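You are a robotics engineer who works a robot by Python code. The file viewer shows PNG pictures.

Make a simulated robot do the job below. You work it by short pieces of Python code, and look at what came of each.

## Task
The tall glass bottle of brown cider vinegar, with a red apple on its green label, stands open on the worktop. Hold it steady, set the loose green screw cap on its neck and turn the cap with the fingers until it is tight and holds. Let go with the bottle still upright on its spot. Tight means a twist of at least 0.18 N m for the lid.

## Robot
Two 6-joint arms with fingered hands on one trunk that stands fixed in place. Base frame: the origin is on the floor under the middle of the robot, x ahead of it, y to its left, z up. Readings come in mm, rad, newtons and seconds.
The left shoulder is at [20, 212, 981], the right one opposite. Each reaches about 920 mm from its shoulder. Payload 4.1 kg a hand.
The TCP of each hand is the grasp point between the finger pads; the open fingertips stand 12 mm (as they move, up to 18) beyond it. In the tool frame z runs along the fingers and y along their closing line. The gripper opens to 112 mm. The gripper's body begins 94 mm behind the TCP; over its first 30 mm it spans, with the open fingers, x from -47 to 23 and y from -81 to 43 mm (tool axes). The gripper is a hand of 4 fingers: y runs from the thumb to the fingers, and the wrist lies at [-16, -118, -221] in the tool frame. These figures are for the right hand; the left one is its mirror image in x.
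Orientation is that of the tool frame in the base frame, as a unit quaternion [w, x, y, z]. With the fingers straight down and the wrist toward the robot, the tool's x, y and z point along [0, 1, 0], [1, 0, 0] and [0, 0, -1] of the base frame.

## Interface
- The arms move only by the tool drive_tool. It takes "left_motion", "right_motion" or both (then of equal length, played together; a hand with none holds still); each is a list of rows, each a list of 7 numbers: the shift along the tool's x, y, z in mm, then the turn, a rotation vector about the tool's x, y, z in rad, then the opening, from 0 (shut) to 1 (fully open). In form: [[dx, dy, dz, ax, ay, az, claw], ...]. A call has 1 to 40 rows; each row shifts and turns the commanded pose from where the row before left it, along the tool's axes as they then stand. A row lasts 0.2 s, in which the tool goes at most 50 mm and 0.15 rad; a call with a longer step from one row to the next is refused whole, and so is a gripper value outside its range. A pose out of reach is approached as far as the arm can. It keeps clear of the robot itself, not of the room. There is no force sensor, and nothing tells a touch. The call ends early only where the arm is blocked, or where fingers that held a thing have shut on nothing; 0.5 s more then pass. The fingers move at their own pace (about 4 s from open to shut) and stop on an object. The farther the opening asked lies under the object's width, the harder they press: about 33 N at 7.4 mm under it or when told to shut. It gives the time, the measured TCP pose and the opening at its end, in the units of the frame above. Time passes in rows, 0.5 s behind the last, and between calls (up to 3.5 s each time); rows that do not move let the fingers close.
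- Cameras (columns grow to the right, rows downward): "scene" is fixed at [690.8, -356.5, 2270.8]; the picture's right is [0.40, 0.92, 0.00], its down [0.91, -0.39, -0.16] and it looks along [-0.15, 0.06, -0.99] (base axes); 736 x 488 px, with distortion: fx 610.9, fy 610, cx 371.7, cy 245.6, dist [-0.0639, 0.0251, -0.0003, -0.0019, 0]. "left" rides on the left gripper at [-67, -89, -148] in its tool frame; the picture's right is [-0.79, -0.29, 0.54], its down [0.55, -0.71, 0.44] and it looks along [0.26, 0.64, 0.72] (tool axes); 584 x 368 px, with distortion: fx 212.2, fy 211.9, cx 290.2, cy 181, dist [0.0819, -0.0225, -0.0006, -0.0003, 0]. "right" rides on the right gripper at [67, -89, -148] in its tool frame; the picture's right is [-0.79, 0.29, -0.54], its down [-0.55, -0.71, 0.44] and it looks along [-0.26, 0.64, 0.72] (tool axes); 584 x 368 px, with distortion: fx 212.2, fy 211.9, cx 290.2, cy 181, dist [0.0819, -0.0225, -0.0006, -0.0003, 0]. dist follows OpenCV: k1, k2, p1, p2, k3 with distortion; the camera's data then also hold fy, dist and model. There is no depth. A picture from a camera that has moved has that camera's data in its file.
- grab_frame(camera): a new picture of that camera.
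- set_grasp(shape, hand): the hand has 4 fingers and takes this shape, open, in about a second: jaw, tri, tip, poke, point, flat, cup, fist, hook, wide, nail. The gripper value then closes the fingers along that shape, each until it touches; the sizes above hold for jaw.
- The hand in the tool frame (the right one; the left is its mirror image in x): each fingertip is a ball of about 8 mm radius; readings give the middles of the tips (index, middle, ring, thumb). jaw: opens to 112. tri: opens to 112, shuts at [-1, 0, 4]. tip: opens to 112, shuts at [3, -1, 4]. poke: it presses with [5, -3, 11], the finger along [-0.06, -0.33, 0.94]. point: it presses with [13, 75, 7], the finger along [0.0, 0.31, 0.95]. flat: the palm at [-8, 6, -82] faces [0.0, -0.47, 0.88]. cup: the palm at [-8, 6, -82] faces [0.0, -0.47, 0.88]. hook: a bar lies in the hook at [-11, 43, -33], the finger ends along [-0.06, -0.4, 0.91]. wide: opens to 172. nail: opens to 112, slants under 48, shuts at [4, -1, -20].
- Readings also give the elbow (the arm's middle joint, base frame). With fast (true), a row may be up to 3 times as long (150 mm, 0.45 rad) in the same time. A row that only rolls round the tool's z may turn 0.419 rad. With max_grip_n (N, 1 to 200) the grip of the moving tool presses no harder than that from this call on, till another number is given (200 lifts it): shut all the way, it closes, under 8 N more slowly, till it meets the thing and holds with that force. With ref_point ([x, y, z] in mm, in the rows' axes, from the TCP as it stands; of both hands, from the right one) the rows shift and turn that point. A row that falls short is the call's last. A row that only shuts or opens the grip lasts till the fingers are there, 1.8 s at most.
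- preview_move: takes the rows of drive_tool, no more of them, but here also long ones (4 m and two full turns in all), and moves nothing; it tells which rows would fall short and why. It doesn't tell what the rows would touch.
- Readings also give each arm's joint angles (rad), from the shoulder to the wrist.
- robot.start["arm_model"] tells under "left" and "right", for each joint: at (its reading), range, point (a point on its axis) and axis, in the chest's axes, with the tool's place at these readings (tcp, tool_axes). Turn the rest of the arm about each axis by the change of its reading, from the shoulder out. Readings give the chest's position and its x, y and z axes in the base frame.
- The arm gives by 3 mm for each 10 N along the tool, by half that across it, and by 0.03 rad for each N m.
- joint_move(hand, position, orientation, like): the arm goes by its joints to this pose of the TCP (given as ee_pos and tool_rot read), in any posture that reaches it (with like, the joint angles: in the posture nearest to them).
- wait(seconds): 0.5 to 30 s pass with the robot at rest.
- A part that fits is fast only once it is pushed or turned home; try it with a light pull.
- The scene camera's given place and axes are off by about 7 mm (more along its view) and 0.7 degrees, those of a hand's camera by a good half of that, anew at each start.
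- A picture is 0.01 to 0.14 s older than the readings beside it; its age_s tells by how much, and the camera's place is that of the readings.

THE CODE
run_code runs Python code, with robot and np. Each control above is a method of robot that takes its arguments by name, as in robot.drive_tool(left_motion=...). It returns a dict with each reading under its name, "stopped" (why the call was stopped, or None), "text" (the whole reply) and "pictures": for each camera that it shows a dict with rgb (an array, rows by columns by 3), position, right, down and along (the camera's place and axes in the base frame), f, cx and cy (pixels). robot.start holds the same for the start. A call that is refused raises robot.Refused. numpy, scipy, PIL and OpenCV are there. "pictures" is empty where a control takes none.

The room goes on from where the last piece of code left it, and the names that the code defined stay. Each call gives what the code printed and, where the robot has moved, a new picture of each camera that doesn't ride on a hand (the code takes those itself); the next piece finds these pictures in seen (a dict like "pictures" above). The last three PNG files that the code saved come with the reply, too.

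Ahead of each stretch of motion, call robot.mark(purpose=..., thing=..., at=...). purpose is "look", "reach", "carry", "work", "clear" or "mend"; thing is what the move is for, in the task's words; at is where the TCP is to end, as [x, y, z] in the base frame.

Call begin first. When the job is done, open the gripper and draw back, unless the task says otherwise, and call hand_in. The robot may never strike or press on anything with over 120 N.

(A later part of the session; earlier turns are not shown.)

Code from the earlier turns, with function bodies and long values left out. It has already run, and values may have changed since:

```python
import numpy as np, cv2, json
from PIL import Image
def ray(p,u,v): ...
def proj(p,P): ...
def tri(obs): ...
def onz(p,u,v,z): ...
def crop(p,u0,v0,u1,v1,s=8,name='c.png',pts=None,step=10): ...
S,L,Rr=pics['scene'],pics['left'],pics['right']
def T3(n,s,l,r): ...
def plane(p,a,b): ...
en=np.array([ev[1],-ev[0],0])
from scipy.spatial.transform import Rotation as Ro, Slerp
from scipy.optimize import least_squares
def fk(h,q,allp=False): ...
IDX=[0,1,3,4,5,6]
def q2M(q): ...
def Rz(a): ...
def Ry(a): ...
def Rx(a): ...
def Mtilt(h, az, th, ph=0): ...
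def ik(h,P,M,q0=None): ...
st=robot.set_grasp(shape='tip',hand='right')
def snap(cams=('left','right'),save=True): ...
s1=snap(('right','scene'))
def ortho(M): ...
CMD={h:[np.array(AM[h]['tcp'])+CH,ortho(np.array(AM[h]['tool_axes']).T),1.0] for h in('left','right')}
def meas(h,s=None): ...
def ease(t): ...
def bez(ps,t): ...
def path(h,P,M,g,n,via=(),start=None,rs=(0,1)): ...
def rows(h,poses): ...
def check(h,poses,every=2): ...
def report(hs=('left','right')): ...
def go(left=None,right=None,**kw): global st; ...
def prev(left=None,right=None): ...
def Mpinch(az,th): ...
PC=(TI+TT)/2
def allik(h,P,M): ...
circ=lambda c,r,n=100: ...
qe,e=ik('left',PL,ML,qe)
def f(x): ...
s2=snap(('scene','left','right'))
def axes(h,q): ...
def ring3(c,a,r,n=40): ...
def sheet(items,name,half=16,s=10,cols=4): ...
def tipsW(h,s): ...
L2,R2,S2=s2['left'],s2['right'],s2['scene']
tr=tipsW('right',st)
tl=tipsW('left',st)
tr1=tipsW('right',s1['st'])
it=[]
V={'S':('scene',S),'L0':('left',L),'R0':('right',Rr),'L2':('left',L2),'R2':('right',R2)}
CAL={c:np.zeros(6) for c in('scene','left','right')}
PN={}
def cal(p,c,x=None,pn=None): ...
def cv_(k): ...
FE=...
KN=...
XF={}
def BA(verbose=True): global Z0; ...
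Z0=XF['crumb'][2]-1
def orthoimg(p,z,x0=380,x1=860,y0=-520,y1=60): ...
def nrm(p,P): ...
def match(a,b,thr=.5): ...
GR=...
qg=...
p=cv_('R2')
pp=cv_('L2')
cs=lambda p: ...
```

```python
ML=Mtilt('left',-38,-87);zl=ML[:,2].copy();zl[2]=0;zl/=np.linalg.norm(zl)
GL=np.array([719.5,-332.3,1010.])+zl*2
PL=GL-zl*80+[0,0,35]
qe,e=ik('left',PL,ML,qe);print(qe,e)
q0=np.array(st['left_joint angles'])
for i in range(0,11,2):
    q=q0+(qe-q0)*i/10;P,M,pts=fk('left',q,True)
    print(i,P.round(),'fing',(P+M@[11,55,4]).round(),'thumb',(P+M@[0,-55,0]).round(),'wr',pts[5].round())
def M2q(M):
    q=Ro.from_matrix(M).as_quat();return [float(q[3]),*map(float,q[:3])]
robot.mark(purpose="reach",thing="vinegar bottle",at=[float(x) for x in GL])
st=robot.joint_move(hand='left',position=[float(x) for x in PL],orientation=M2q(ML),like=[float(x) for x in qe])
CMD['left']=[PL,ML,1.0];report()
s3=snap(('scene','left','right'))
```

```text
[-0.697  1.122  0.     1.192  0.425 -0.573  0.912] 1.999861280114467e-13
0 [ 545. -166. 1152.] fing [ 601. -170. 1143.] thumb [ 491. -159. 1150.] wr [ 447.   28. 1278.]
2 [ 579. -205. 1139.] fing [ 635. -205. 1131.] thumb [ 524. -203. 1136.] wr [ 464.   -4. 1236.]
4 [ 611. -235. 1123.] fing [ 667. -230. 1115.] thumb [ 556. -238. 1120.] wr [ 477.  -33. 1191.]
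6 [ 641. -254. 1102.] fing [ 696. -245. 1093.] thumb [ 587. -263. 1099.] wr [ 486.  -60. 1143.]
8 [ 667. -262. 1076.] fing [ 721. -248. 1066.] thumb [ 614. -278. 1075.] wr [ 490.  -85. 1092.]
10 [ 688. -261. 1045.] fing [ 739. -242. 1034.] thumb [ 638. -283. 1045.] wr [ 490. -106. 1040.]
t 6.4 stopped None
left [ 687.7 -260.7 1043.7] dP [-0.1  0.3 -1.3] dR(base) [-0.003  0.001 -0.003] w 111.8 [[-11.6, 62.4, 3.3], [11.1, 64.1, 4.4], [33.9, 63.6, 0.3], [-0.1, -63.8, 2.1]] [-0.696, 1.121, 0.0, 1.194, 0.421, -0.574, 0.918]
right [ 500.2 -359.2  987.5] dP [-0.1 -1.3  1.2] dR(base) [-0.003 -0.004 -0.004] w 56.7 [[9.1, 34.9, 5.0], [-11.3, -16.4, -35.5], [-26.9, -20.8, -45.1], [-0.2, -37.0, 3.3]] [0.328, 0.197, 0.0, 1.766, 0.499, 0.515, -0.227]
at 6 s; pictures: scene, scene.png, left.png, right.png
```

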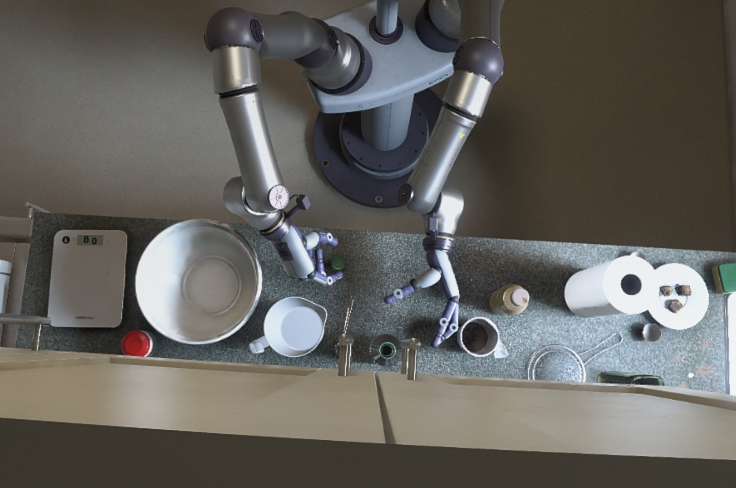

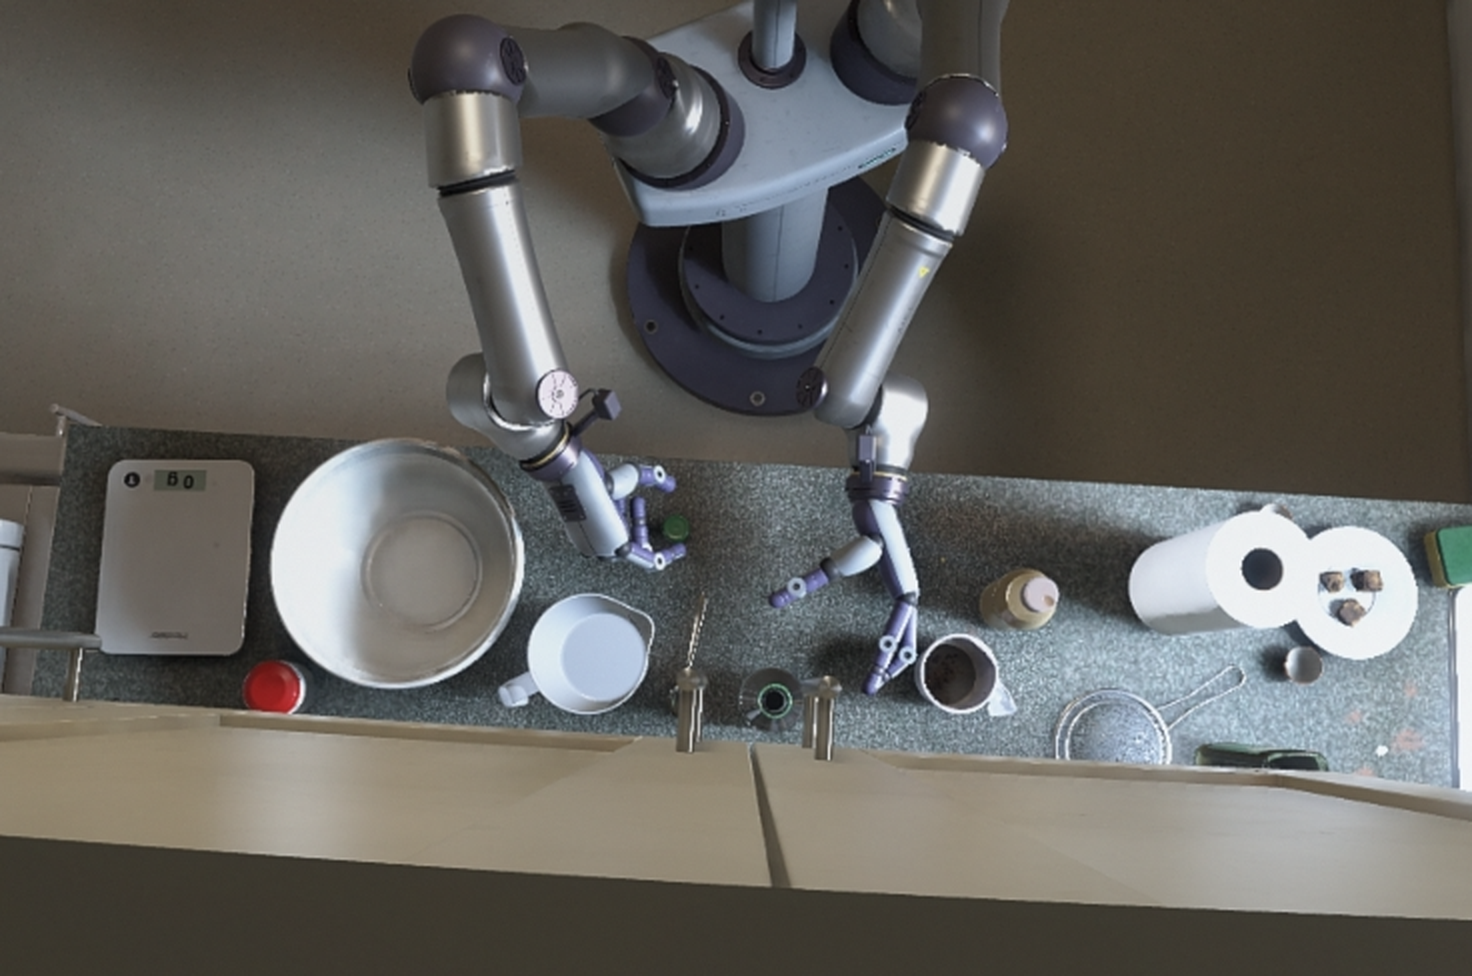

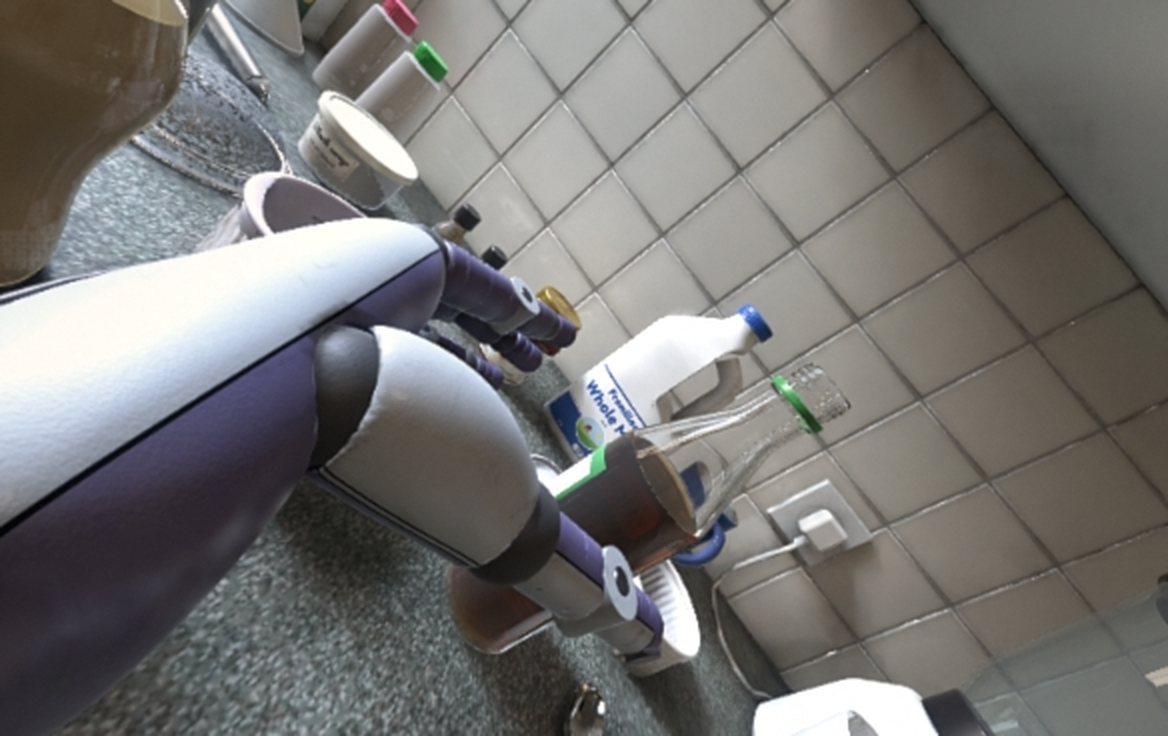

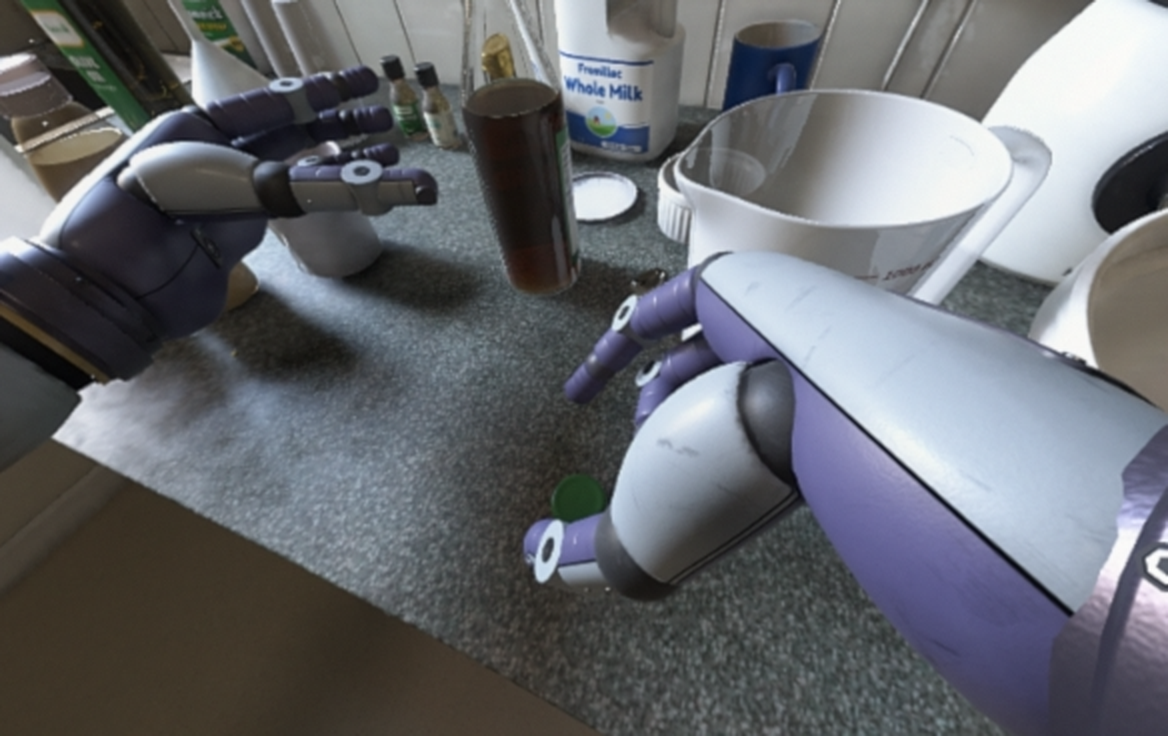

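```python
V['L3']=('left',s3['left']);V['R3']=('right',s3['right'])
L3=cv_('L3');R3=cal(s3['right'],'right',pn=PN['R2']);S3=cal(s3['scene'],'scene')
tl3=tipsW('left',st)
crop(L3,375,170,440,230,14,'a.png',pts=np.r_[proj(L3,circ(XF['ring'],15.6,40)),proj(L3,circ(XF['ring']+[0,0,15],12.5,40))],step=5)
it=[]
for lab,p,X in[('R3 Lidx',R3,tl3[0]),('R3 Lmid',R3,tl3[1]),('R3 Lring',R3,tl3[2]),('R3 Lth',R3,tl3[3]),('S3 Lidx',S3,tl3[0]),('S3 Lth',S3,tl3[3])]:
    print(lab,proj(p,X))
    it.append((lab,p,proj(p,X)[0],np.r_[proj(p,X),proj(p,ring3(X,X-p['position'],8,20))]))
for k in('L2','L0'):
    p=cv_(k);it.append(('cap '+k,p,proj(p,XF['cap']-[0,0,8])[0],np.r_[proj(p,circ(XF['cap'],14.2,30)),proj(p,circ([*XF['cap'][:2],Z0],15,30))]))
sheet(it,'b.png');print(proj(L3,XF['ring']))
```

```text
R3 Lidx [[181.992  40.252]]
R3 Lmid [[190.014  59.148]]
R3 Lring [[193.757  77.093]]
R3 Lth [[208.986  93.331]]
S3 Lidx [[434.535 343.298]]
S3 Lth [[388.265 299.829]]
[[397.264 199.814]]
at 6 s; pictures: a.png, b.png
```

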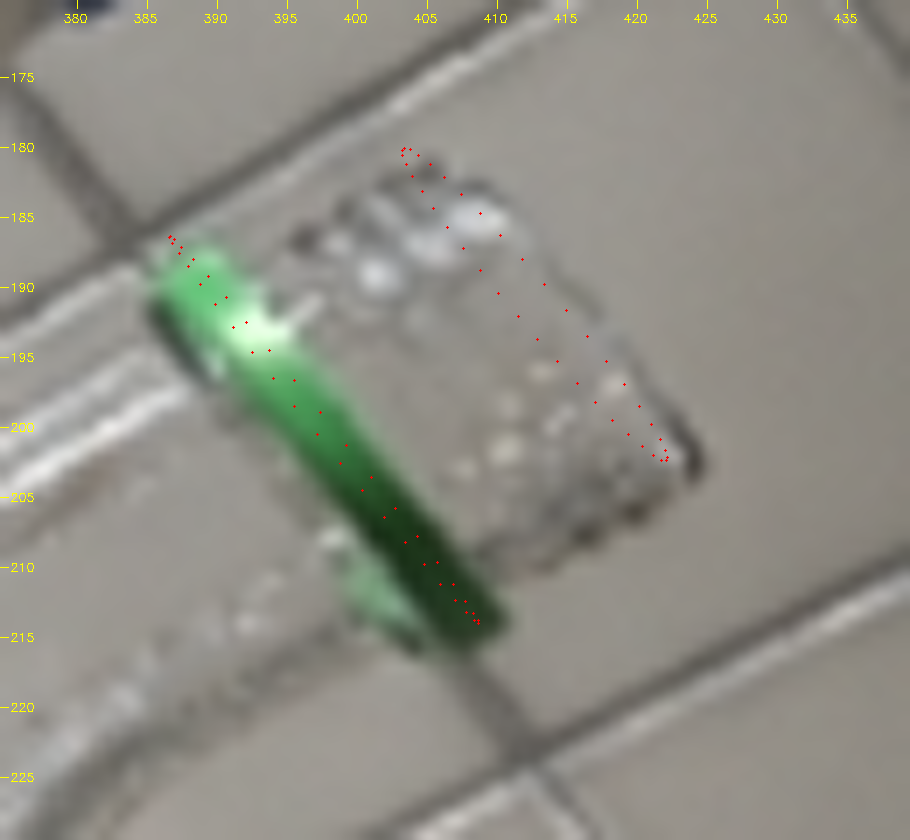

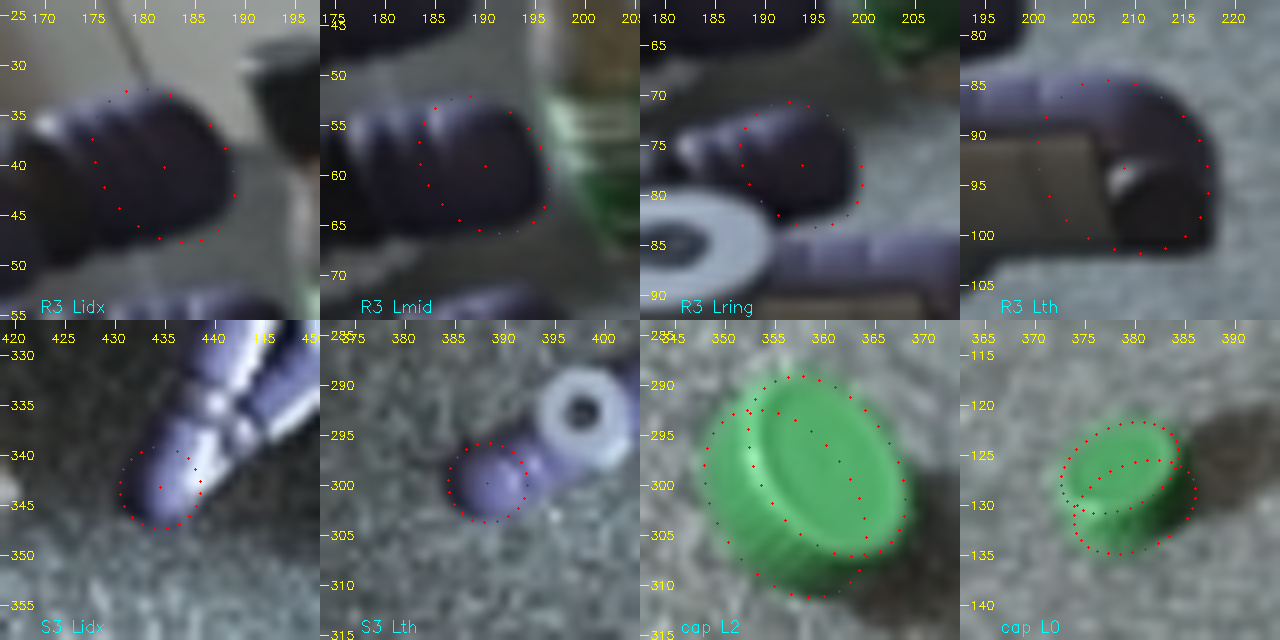

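```python
FE['ring']['L3']=(397.4,201.2);del V['R3']
KN+=[('R2',tl3[0],(181.5,39.9),.7),('R2',tl3[1],(189.3,59),.7),('R2',tl3[3],(209.5,92.8),.7),('S',tl3[0],(434.6,343.2),.5),('S',tl3[3],(388.2,299.8),.5)]
GR+=[m for m in(match(*ab) for ab in[('S','L3'),('R2','L3'),('L2','L3')]) if m]
BA(False);print(CAL,Z0,XF)
P,M=meas('right',s2['st'])
for lab,uv,x in(('ringPIP',(408,266.5),-31),('ringDIP',(415.5,279),-29),('midPIP',(395,258.5),-11),('midDIP',(404,275),-11),('ringtip',(425,292.5),-27),('idxPIP',(386,242),19),('idxDIP',(375,255),10),('thIP',(408.5,311.5),10)):
    o,d=ray(cv_('L2'),*uv);o=M.T@(o-P);d=M.T@d;X=o+d*(x-o[0])/d[0]
    print(lab,X.round(1),d.round(2),[(th,(Mpinch(0,th)@(X-PC))[2].round(1)) for th in(38,42,46)])
```

```text
S L3 7 6 [ 0.552 -1.715  0.   ] [0.34  0.132 0.   ]
R2 L3 6 6 [ 0.37  -1.734  0.   ] [0.127 0.115 0.   ]
L2 L3 few
{'scene': array([ 4.049,  4.119, -9.156,  0.001,  0.   , -0.002]), 'left': array([5.01 , 4.453, 6.28 , 0.003, 0.002, 0.004]), 'right': array([ 0.282, -0.887, -3.485, -0.003, -0.003,  0.005])} 909.0362921683288 {'cap': array([ 504.45 , -353.351,  925.796]), 'crumb': array([655.037, -91.002, 910.997]), 'ring': array([ 719.766, -333.051, 1124.708])}
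ringPIP [-31.   21.8 -43.8] [-0.91  0.4   0.1 ] [(38, np.float64(14.6)), (42, np.float64(10.4)), (46, np.float64(6.2))]
ringDIP [-29.    0.4 -43.9] [-0.93  0.36  0.1 ] [(38, np.float64(17.6)), (42, np.float64(13.8)), (46, np.float64(9.9))]
midPIP [-11.   31.9 -34.9] [-0.89  0.44  0.12] [(38, np.float64(18.7)), (42, np.float64(15.9)), (46, np.float64(13.1))]
midDIP [-11.    4.2 -34.2] [-0.92  0.38  0.13] [(38, np.float64(20.5)), (42, np.float64(18.0)), (46, np.float64(15.4))]
ringtip [-27.  -20.9 -45.6] [-0.94  0.32  0.1 ] [(38, np.float64(21.9)), (42, np.float64(18.4)), (46, np.float64(14.7))]
idxPIP [ 19.   46.6 -39.6] [-0.86  0.49  0.12] [(38, np.float64(39.4)), (42, np.float64(37.9)), (46, np.float64(36.1))]
idxDIP [ 10.   39.9 -12.3] [-0.86  0.47  0.18] [(38, np.float64(12.8)), (42, np.float64(12.1)), (46, np.float64(11.2))]
thIP [ 10.  -46.3 -18.7] [-0.94  0.28  0.18] [(38, np.float64(25.0)), (42, np.float64(24.8)), (46, np.float64(24.5))]
at 6 s; pictures: none, as the robot has not moved
```

```python
TI=np.array([8.0,22,4.8]);TT=np.array([-.2,-24,3.3]);PC=(TI+TT)/2
Sc=cv_('S');bc=onz(Sc,199,281,1036);br=np.linalg.norm(onz(Sc,262.5,281,1036)-bc);print(bc,br);rim=circ(bc,br,300)
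def clear_bowl(q):
    w=fk('right',q,True)[2][5];a=axes('right',q);o=[]
    for c,ax,lo,hi,r in((w,a[5],-42,80,40),(w,a[6],0,115,38)):
        d=rim-c;t=d@ax;rad=np.linalg.norm(d-np.outer(t,ax),axis=1)
        o.append(np.hypot(np.maximum(rad-r,0),np.maximum(np.maximum(lo-t,t-hi),0)).min())
    return np.round(o)
for th in(42,45):
  for az in(26,29,32,35,38):
    M=Mpinch(az,th);P=np.array([504.4,-353.3,919.5])-M@PC
    q,e=ik('right',P,M,st['right_joint angles']);print(th,az,q[IDX],round(e,2),clear_bowl(q))
crop(L2,420,190,584,368,5,'a.png',pts=proj(cv_('L2'),rim));
```

```text
[ 441.32  -628.961 1036.   ] 130.6224022102648
42 26 [ 0.425  0.275  1.895  0.983  0.302 -0.617] 0.0 [58. 39.]
42 29 [ 0.434  0.288  1.865  0.941  0.357 -0.613] 0.0 [48. 32.]
42 32 [ 0.443  0.302  1.834  0.904  0.413 -0.614] 0.0 [38. 25.]
42 35 [ 0.451  0.318  1.8    0.871  0.468 -0.618] 0.0 [28. 18.]
42 38 [ 0.458  0.335  1.765  0.841  0.524 -0.625] 0.0 [17. 11.]
45 26 [ 0.467  0.281  1.897  1.127  0.338 -0.733] 0.0 [56. 38.]
45 29 [ 0.472  0.294  1.867  1.063  0.389 -0.705] 0.0 [47. 31.]
45 32 [ 0.478  0.309  1.835  1.01   0.441 -0.687] 0.0 [37. 23.]
45 35 [ 0.483  0.325  1.802  0.964  0.494 -0.676] 0.0 [27. 16.]
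45 38 [ 0.488  0.342  1.767  0.923  0.548 -0.67 ] 0.0 [17.  8.]
at 6 s; pictures: a.png
```

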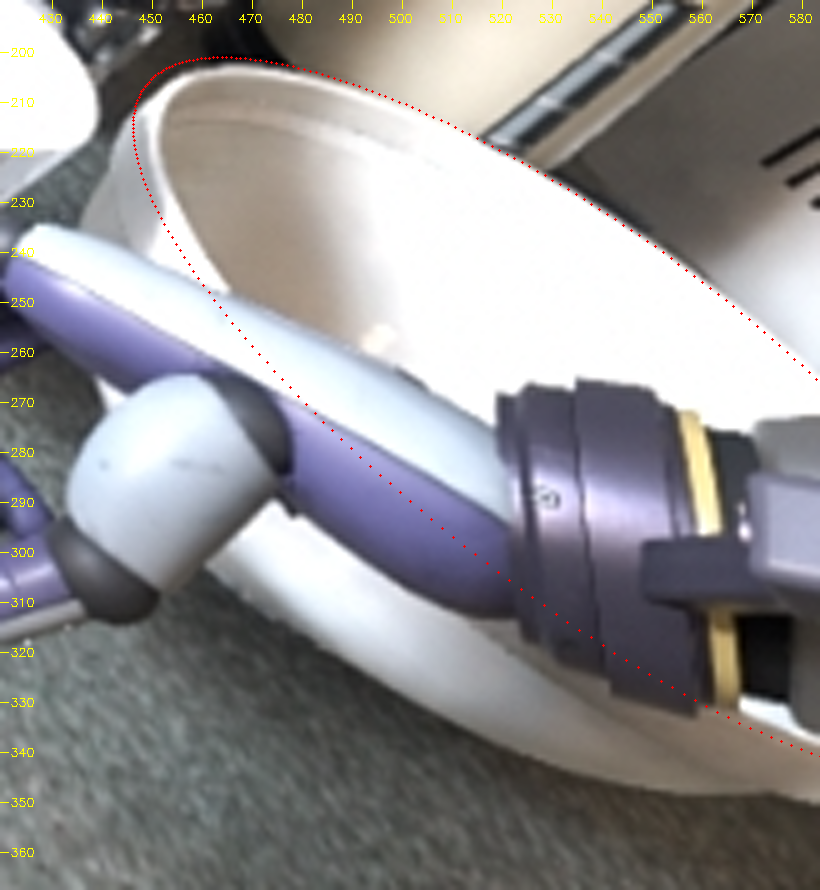

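```python
GL=np.array([719.7,-332.8,1010.])+zl*2
pl=path('left',GL,ML,0.75,10,via=[GL-zl*35+[0,0,3]])
for i,x in enumerate(pl): x[2]=1-0.27*ease(np.clip((i-1)/8,0,1))
MR=Mpinch(28,45);GRp=np.array([504.4,-353.3,919.2])-MR@PC
pr=path('right',GRp,MR,0.38,10,via=[GRp+[0,0,35]],rs=(0,.8))
prev(pl,pr)
robot.mark(purpose="reach",thing="vinegar bottle (left hand) and green screw cap (right hand)",at=[float(x) for x in GL])
go(pl,pr)
s4=snap(('scene','left','right'))
print(tipsW('right',st),tipsW('left',st))
```

```text
every row is in reach
left fingertips at the last pose, as now bent (base frame): [[780.0, -313.0, 1022.0], [780.0, -312.0, 999.0], [778.0, -307.0, 976.0], [663.0, -362.0, 1010.0]]
right fingertips at the last pose, as now bent (base frame): [[538.0, -368.0, 918.0], [474.0, -380.0, 938.0], [460.0, -393.0, 934.0], [472.0, -338.0, 920.0]]
t 8.9 stopped None
left [ 720.5 -335.7 1010.3] dP [-0.  -1.1  0.3] dR(base) [-0.003  0.002  0.   ] w 80.1 [[-10.6, 47.3, 5.7], [10.9, 48.5, 3.0], [33.4, 49.2, 0.0], [-0.2, -47.3, 2.5]] [-0.709, 1.44, 0.0, 0.546, 0.873, -0.309, 0.431]
right [ 503.2 -359.4  919.2] dP [ 0.7 -0.7 -0.1] dR(base) [-0.003 -0.002 -0.005] w 43.7 [[9.6, 27.8, 3.8], [-11.5, -14.8, -35.3], [-26.9, -20.8, -45.1], [0.2, -30.4, 2.7]] [0.471, 0.29, 0.0, 1.876, 1.089, 0.368, -0.719]
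[[ 532.215 -365.402  920.437]
 [ 475.313 -381.061  937.922]
 [ 460.792 -393.264  934.854]
 [ 477.997 -342.225  920.348]] [[ 766.275 -322.163 1020.478]
 [ 765.784 -318.239  999.139]
 [ 764.691 -314.199  976.818]
 [ 678.299 -357.209 1010.493]]
at 9 s; pictures: scene, scene.png, left.png, right.png
```

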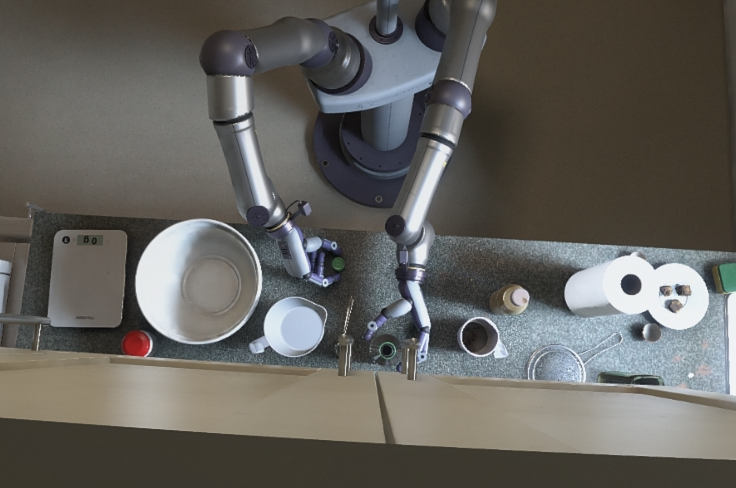

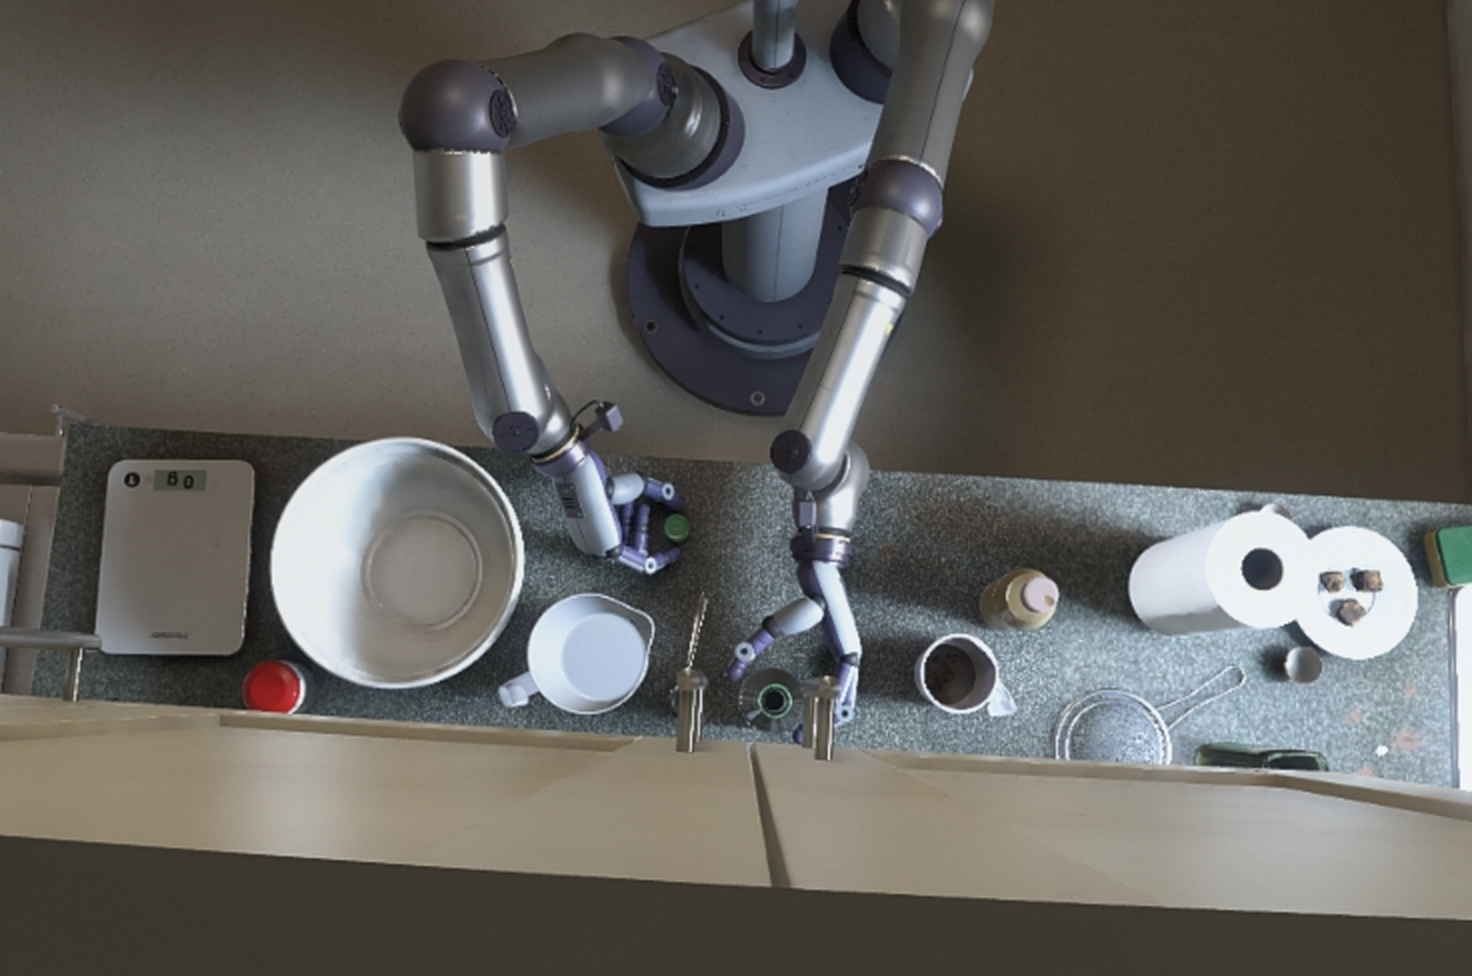

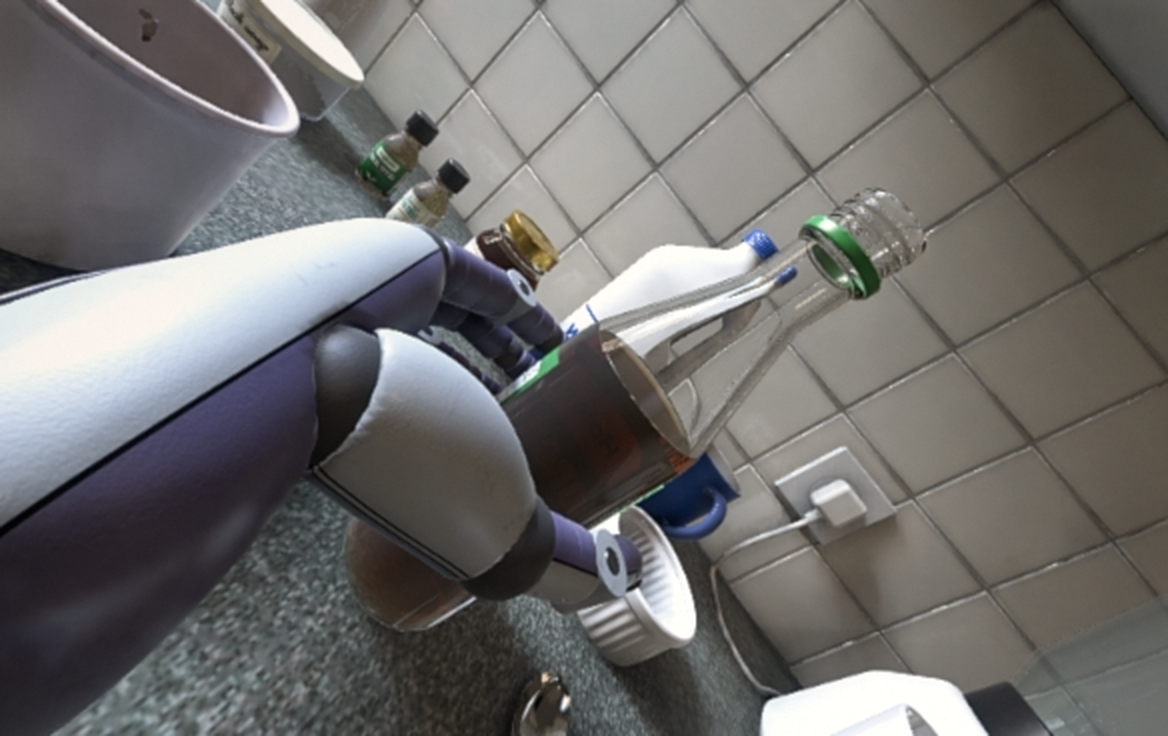

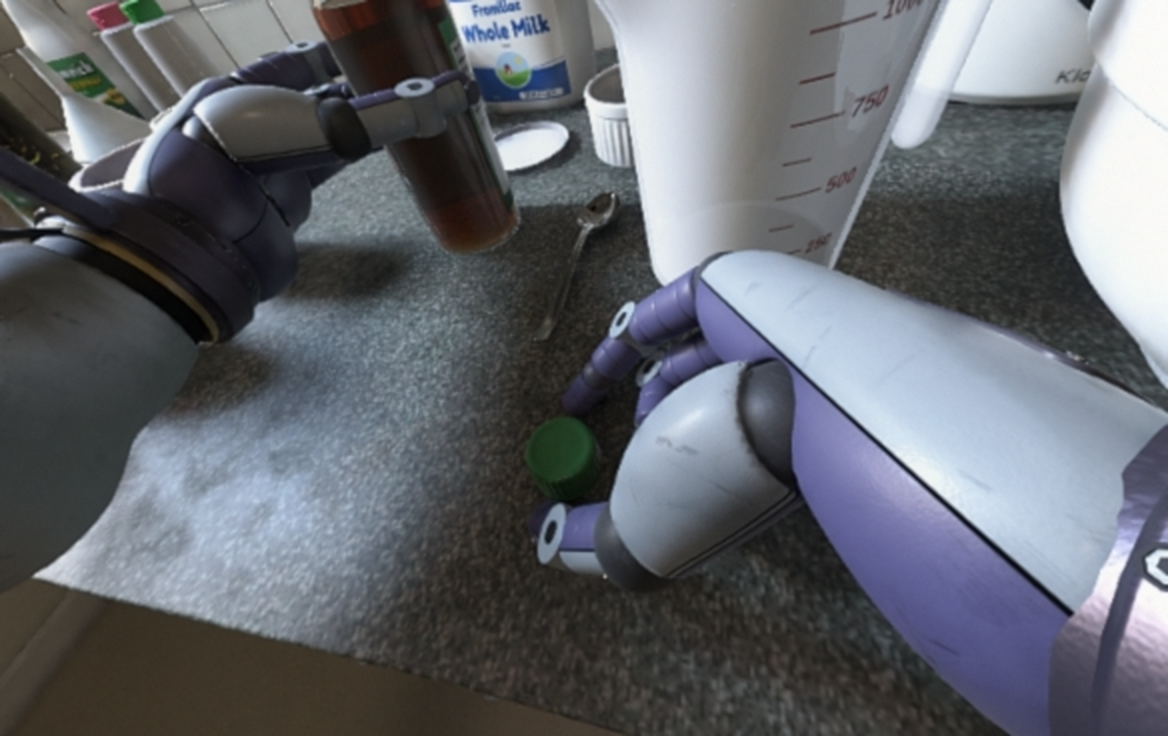

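```python
V['L4']=('left',s4['left']);V['R4']=('right',s4['right'])
GR+=[m for m in(match(*ab) for ab in[('S','R4'),('R2','R4'),('L4','R4'),('L3','R4'),('L3','L4')]) if m]
BA(False);print(CAL,Z0,XF)
def bright(p,g=.6):
    q=dict(p);q['rgb']=(255*(p['rgb']/255.)**g).astype(np.uint8);return q
R4=cv_('R4');L4=cv_('L4');t4=tipsW('right',st)
ball=lambda p,X:proj(p,ring3(X,X-p['position'],8,20))
crop(bright(R4),250,185,325,280,10,'a.png',pts=np.r_[proj(R4,circ(XF['cap'],14.2,40)),proj(R4,circ([*XF['cap'][:2],Z0],15,40)),ball(R4,t4[0]),ball(R4,t4[3])],step=5)
crop(L4,390,85,475,160,12,'b.png',pts=np.r_[proj(L4,circ(XF['ring']+[0,0,1.7],15.4,60)),proj(L4,circ(XF['ring']-[0,0,1.7],15.4,60)),proj(L4,circ(XF['ring']+[0,0,16],12.5,40))],step=5)
P,M=meas('right');print('cap in tool',M.T@([*XF['cap'][:2],920.4]-P),PC)
P,M=meas('left');print('bottle in tool',M.T@([*XF['ring'][:2],1010]-P))
```

```text
S R4 72 72 [0.382 0.905 0.   ] [0.281 0.229 0.   ]
R2 R4 90 87 [0.414 0.895 0.   ] [0.543 0.385 0.   ]
L4 R4 few
L3 R4 8 8 [0.562 0.798 0.   ] [0.248 0.15  0.   ]
L3 L4 4 3 [ 1.74  -0.112  0.   ] [0.866 0.143 0.   ]
{'scene': array([ 4.205,  4.272, -9.609,  0.001,  0.   , -0.003]), 'left': array([4.916, 4.71 , 5.877, 0.003, 0.002, 0.003]), 'right': array([ 0.556, -0.813, -3.319, -0.003, -0.003,  0.005])} 909.1013086182805 {'cap': array([ 504.471, -353.325,  925.859]), 'crumb': array([654.996, -90.846, 911.052]), 'ring': array([ 719.837, -332.919, 1124.901])}
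cap in tool [ 4.923 -2.092  3.369] [ 3.9  -1.    4.05]
bottle in tool [ 0.441  0.525 -2.792]
at 9 s; pictures: a.png, b.png
```

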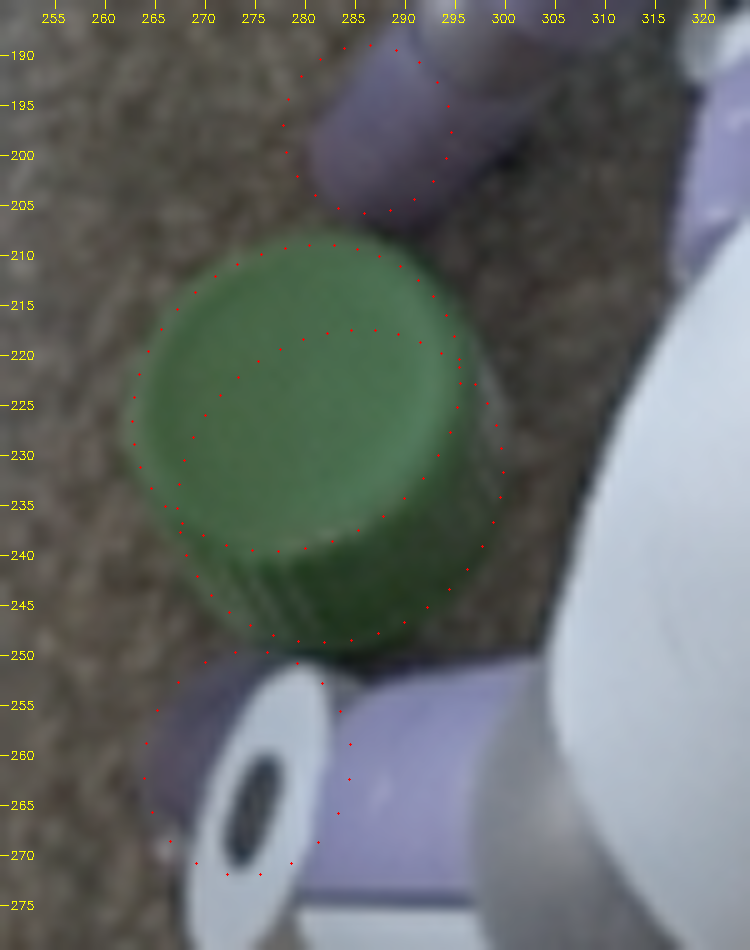

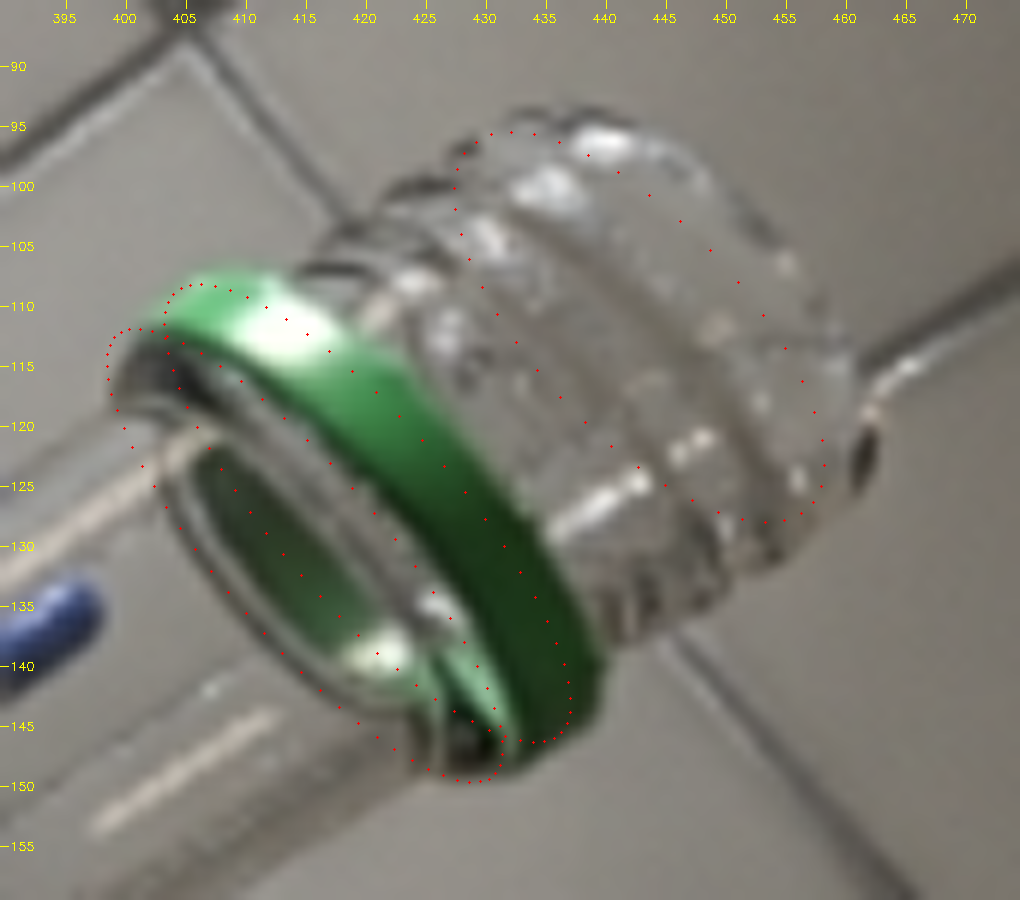

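```python
def hold(h,g,n=1): return [[CMD[h][0].copy(),CMD[h][1].copy(),g] for _ in range(n)]
robot.mark(purpose="reach",thing="vinegar bottle",at=[float(x) for x in GL])
go(left=hold('left',0.0),max_grip_n=30)
robot.mark(purpose="reach",thing="green screw cap",at=[float(x) for x in GRp])
go(right=hold('right',0.0),max_grip_n=10)
s5=snap(('left','right'))
R5=cal(s5['right'],'right',pn=PN['R4']);t5=tipsW('right',st);print(t5)
crop(bright(R5),250,185,325,280,10,'a.png',pts=np.r_[proj(R4,circ(XF['cap'],14.2,40)),proj(R4,circ([*XF['cap'][:2],Z0],15,40)),ball(R5,t5[0]),ball(R5,t5[3])],step=5);
```

```text
t 11.0 stopped None
left [ 720.5 -335.8 1010.2] dP [-0.  -1.2  0.2] dR(base) [ 0.    -0.002 -0.   ] w 53.6 [[-10.0, 37.7, 3.5], [10.7, 39.2, 4.3], [31.4, 38.8, -0.1], [-0.4, -34.8, 2.2]] [-0.709, 1.44, 0.0, 0.546, 0.869, -0.309, 0.433]
right [ 503.6 -359.1  919.6] dP [ 1.1 -0.4  0.3] dR(base) [-0.002  0.    -0.004] w 46.1 [[8.9, 29.0, 3.5], [-11.5, -14.8, -35.3], [-26.9, -20.8, -45.1], [0.0, -30.3, 3.1]] [0.469, 0.29, 0.0, 1.876, 1.087, 0.367, -0.714]
t 12.9 stopped None
left [ 720.5 -335.7 1010.2] dP [-0.  -1.1  0.2] dR(base) [ 0.    -0.002 -0.   ] w 53.4 [[-10.0, 37.7, 3.5], [10.7, 39.2, 4.3], [31.4, 38.8, -0.1], [-0.4, -34.8, 2.2]] [-0.709, 1.44, 0.0, 0.546, 0.869, -0.309, 0.433]
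right [ 502.2 -358.5  919.8] dP [-0.3  0.2  0.5] dR(base) [-0.     0.002 -0.005] w 26.4 [[8.0, 18.0, 3.8], [-11.0, -18.8, -45.5], [-26.6, -23.4, -55.4], [1.5, -23.9, 2.4]] [0.469, 0.29, 0.0, 1.878, 1.079, 0.37, -0.703]
[[ 522.137 -360.494  920.795]
 [ 468.211 -384.403  946.605]
 [ 454.766 -397.484  943.348]
 [ 483.04  -344.041  921.55 ]]
at 13 s; pictures: scene, left.png, right.png, a.png
```

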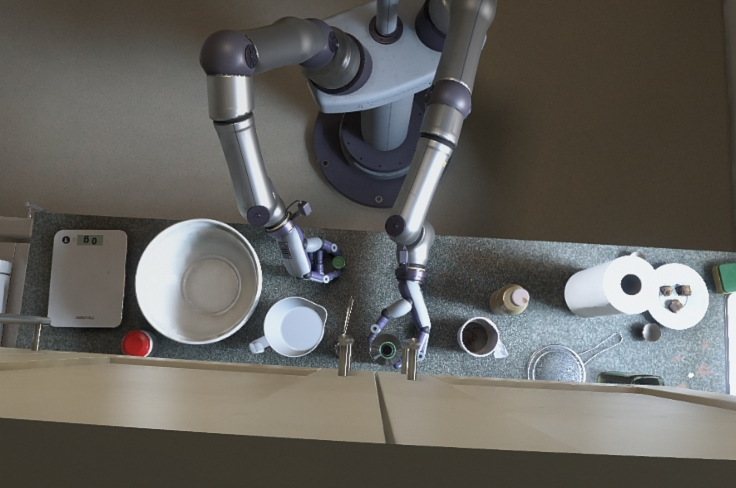

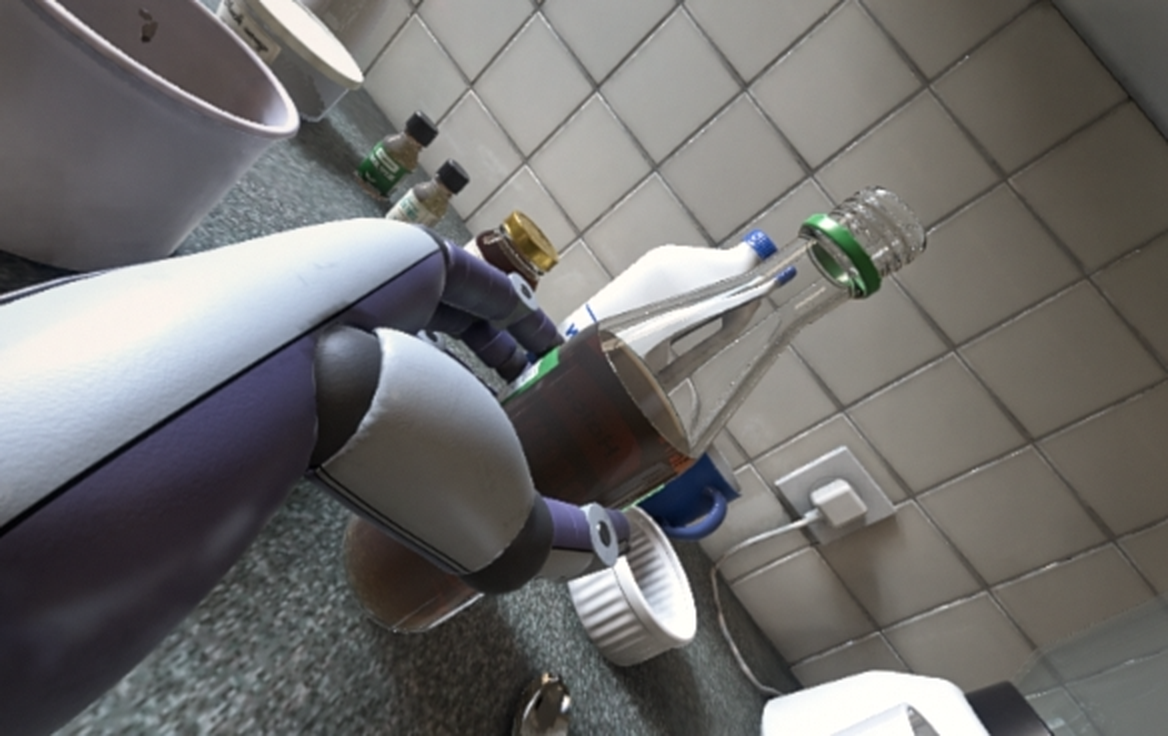

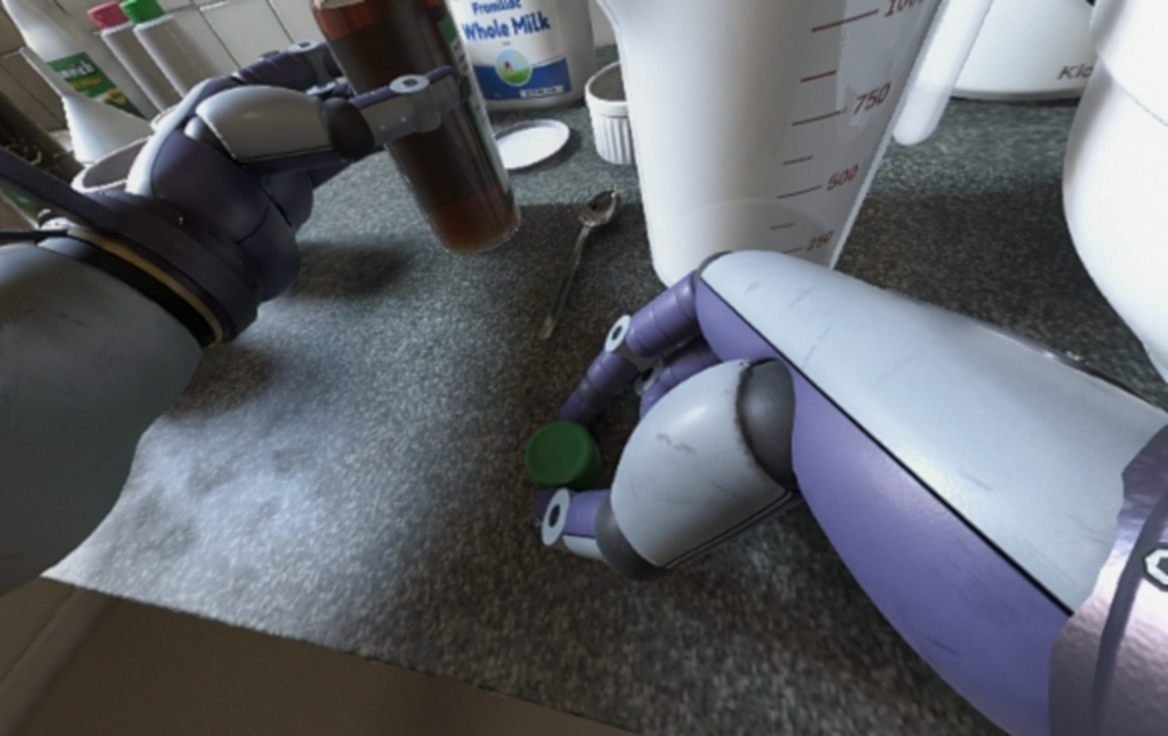

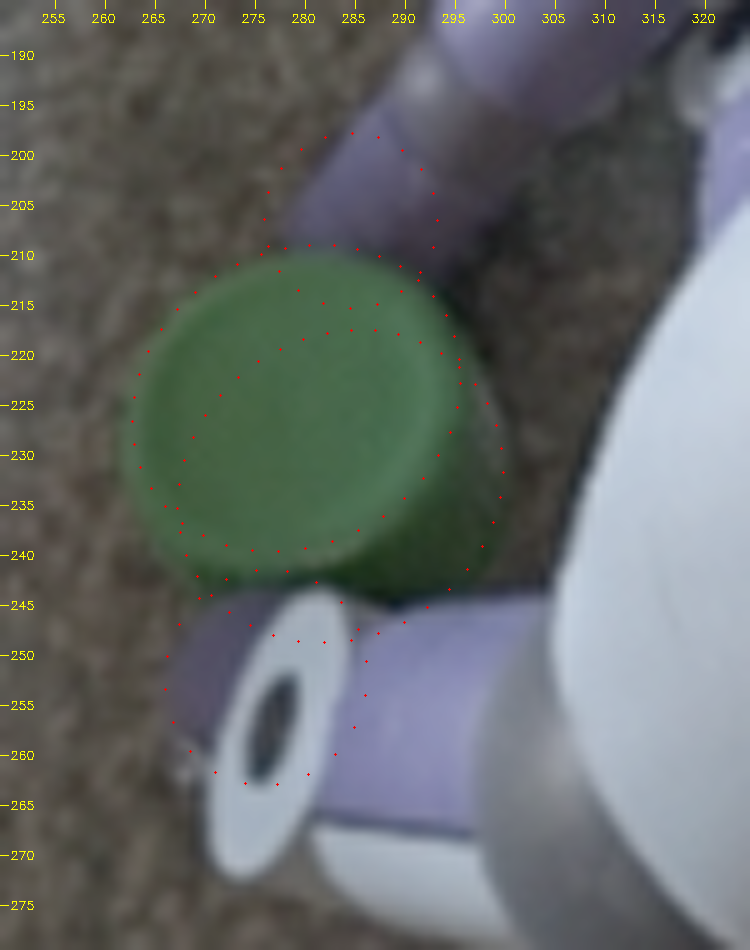

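```python
ft=np.array(st['right_fingertips']);CC=(ft[0]+ft[3])/2;print(CC)
NK=np.array([719.8,-332.9])
for z in(1165,1155,1150,1145,1140):
    o=[]
    for az in(20,22,24,26,28,30):
        M=Mpinch(az,45);q,e=ik('right',np.r_[NK,z]-M@CC,M,[0.05,.7,0,.7,0,1.0,.5]);o.append((az,float(q[3].round(2)),float(round(e,1))))
    print(z,o)
MR=Mpinch(20,45);PR=np.r_[NK,1163.]-MR@CC
P0=CMD['right'][0]
pr=path('right',PR,MR,0,18,via=[P0+[0,0,150],[590,-340,1225]],rs=(.3,1))
check('right',pr);prev(right=pr)
```

```text
[ 4.75 -2.95  3.1 ]
1165 [(20, 0.67, 0.0), (22, 0.59, 0.0), (24, 0.48, 0.0), (26, 0.38, 1.5), (28, 0.38, 5.4), (30, 0.38, 9.4)]
1155 [(20, 0.74, 0.0), (22, 0.67, 0.0), (24, 0.59, 0.0), (26, 0.48, 0.0), (28, 0.38, 1.6), (30, 0.38, 5.6)]
1150 [(20, 0.78, 0.0), (22, 0.71, 0.0), (24, 0.63, 0.0), (26, 0.53, 0.0), (28, 0.4, 0.0), (30, 0.38, 3.7)]
1145 [(20, 0.8, 0.0), (22, 0.74, 0.0), (24, 0.67, 0.0), (26, 0.58, 0.0), (28, 0.47, 0.0), (30, 0.38, 1.9)]
1140 [(20, 0.83, 0.0), (22, 0.77, 0.0), (24, 0.7, 0.0), (26, 0.62, 0.0), (28, 0.52, 0.0), (30, 0.38, 0.1)]
right 0 [ 502. -359.  923.] [ 0.46  0.28  1.88  1.06  0.37 -0.69] 0.0 el [ 144. -389. 1286.] wr [ 330. -450. 1082.]
right 2 [ 504. -358.  953.] [ 0.41  0.23  1.86  0.88  0.37 -0.46] 0.0 el [ 130. -378. 1297.] wr [ 332. -450. 1111.]
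right 4 [ 511. -357. 1003.] [ 0.32  0.16  1.82  0.59  0.4  -0.1 ] 0.0 el [ 110. -364. 1310.] wr [ 339. -449. 1162.]
right 6 [ 530. -354. 1064.] [0.22 0.13 1.71 0.3  0.48 0.25] 0.0 el [ 101. -354. 1317.] wr [ 357. -444. 1222.]
right 8 [ 562. -349. 1120.] [0.12 0.16 1.53 0.1  0.6  0.52] 0.0 el [ 115. -347. 1317.] wr [ 387. -436. 1279.]
right 10 [ 605. -345. 1160.] [ 0.06  0.26  1.3  -0.03  0.71  0.68] 0.0 el [ 151. -339. 1308.] wr [ 427. -426. 1318.]
right 12 [ 651. -341. 1176.] [ 0.02  0.4   1.06 -0.1   0.81  0.77] 0.0 el [ 197. -328. 1289.] wr [ 471. -417. 1334.]
right 14 [ 691. -340. 1172.] [ 0.01  0.54  0.85 -0.13  0.88  0.81] 0.0 el [ 241. -317. 1264.] wr [ 509. -410. 1331.]
right 16 [ 715. -339. 1163.] [ 0.01  0.63  0.71 -0.14  0.92  0.83] 0.0 el [ 269. -309. 1242.] wr [ 532. -406. 1322.]
right 17 [ 719. -339. 1162.] [ 0.01  0.65  0.69 -0.14  0.93  0.83] 0.0 el [ 273. -308. 1239.] wr [ 535. -406. 1320.]
max step 33.07346747918925 0.016570531317050458
every row is in reach
right fingertips at the last pose, as now bent (base frame): [[739.0, -344.0, 1162.0], [682.0, -360.0, 1188.0], [666.0, -371.0, 1184.0], [702.0, -322.0, 1163.0]]
at 13 s; pictures: scene
```

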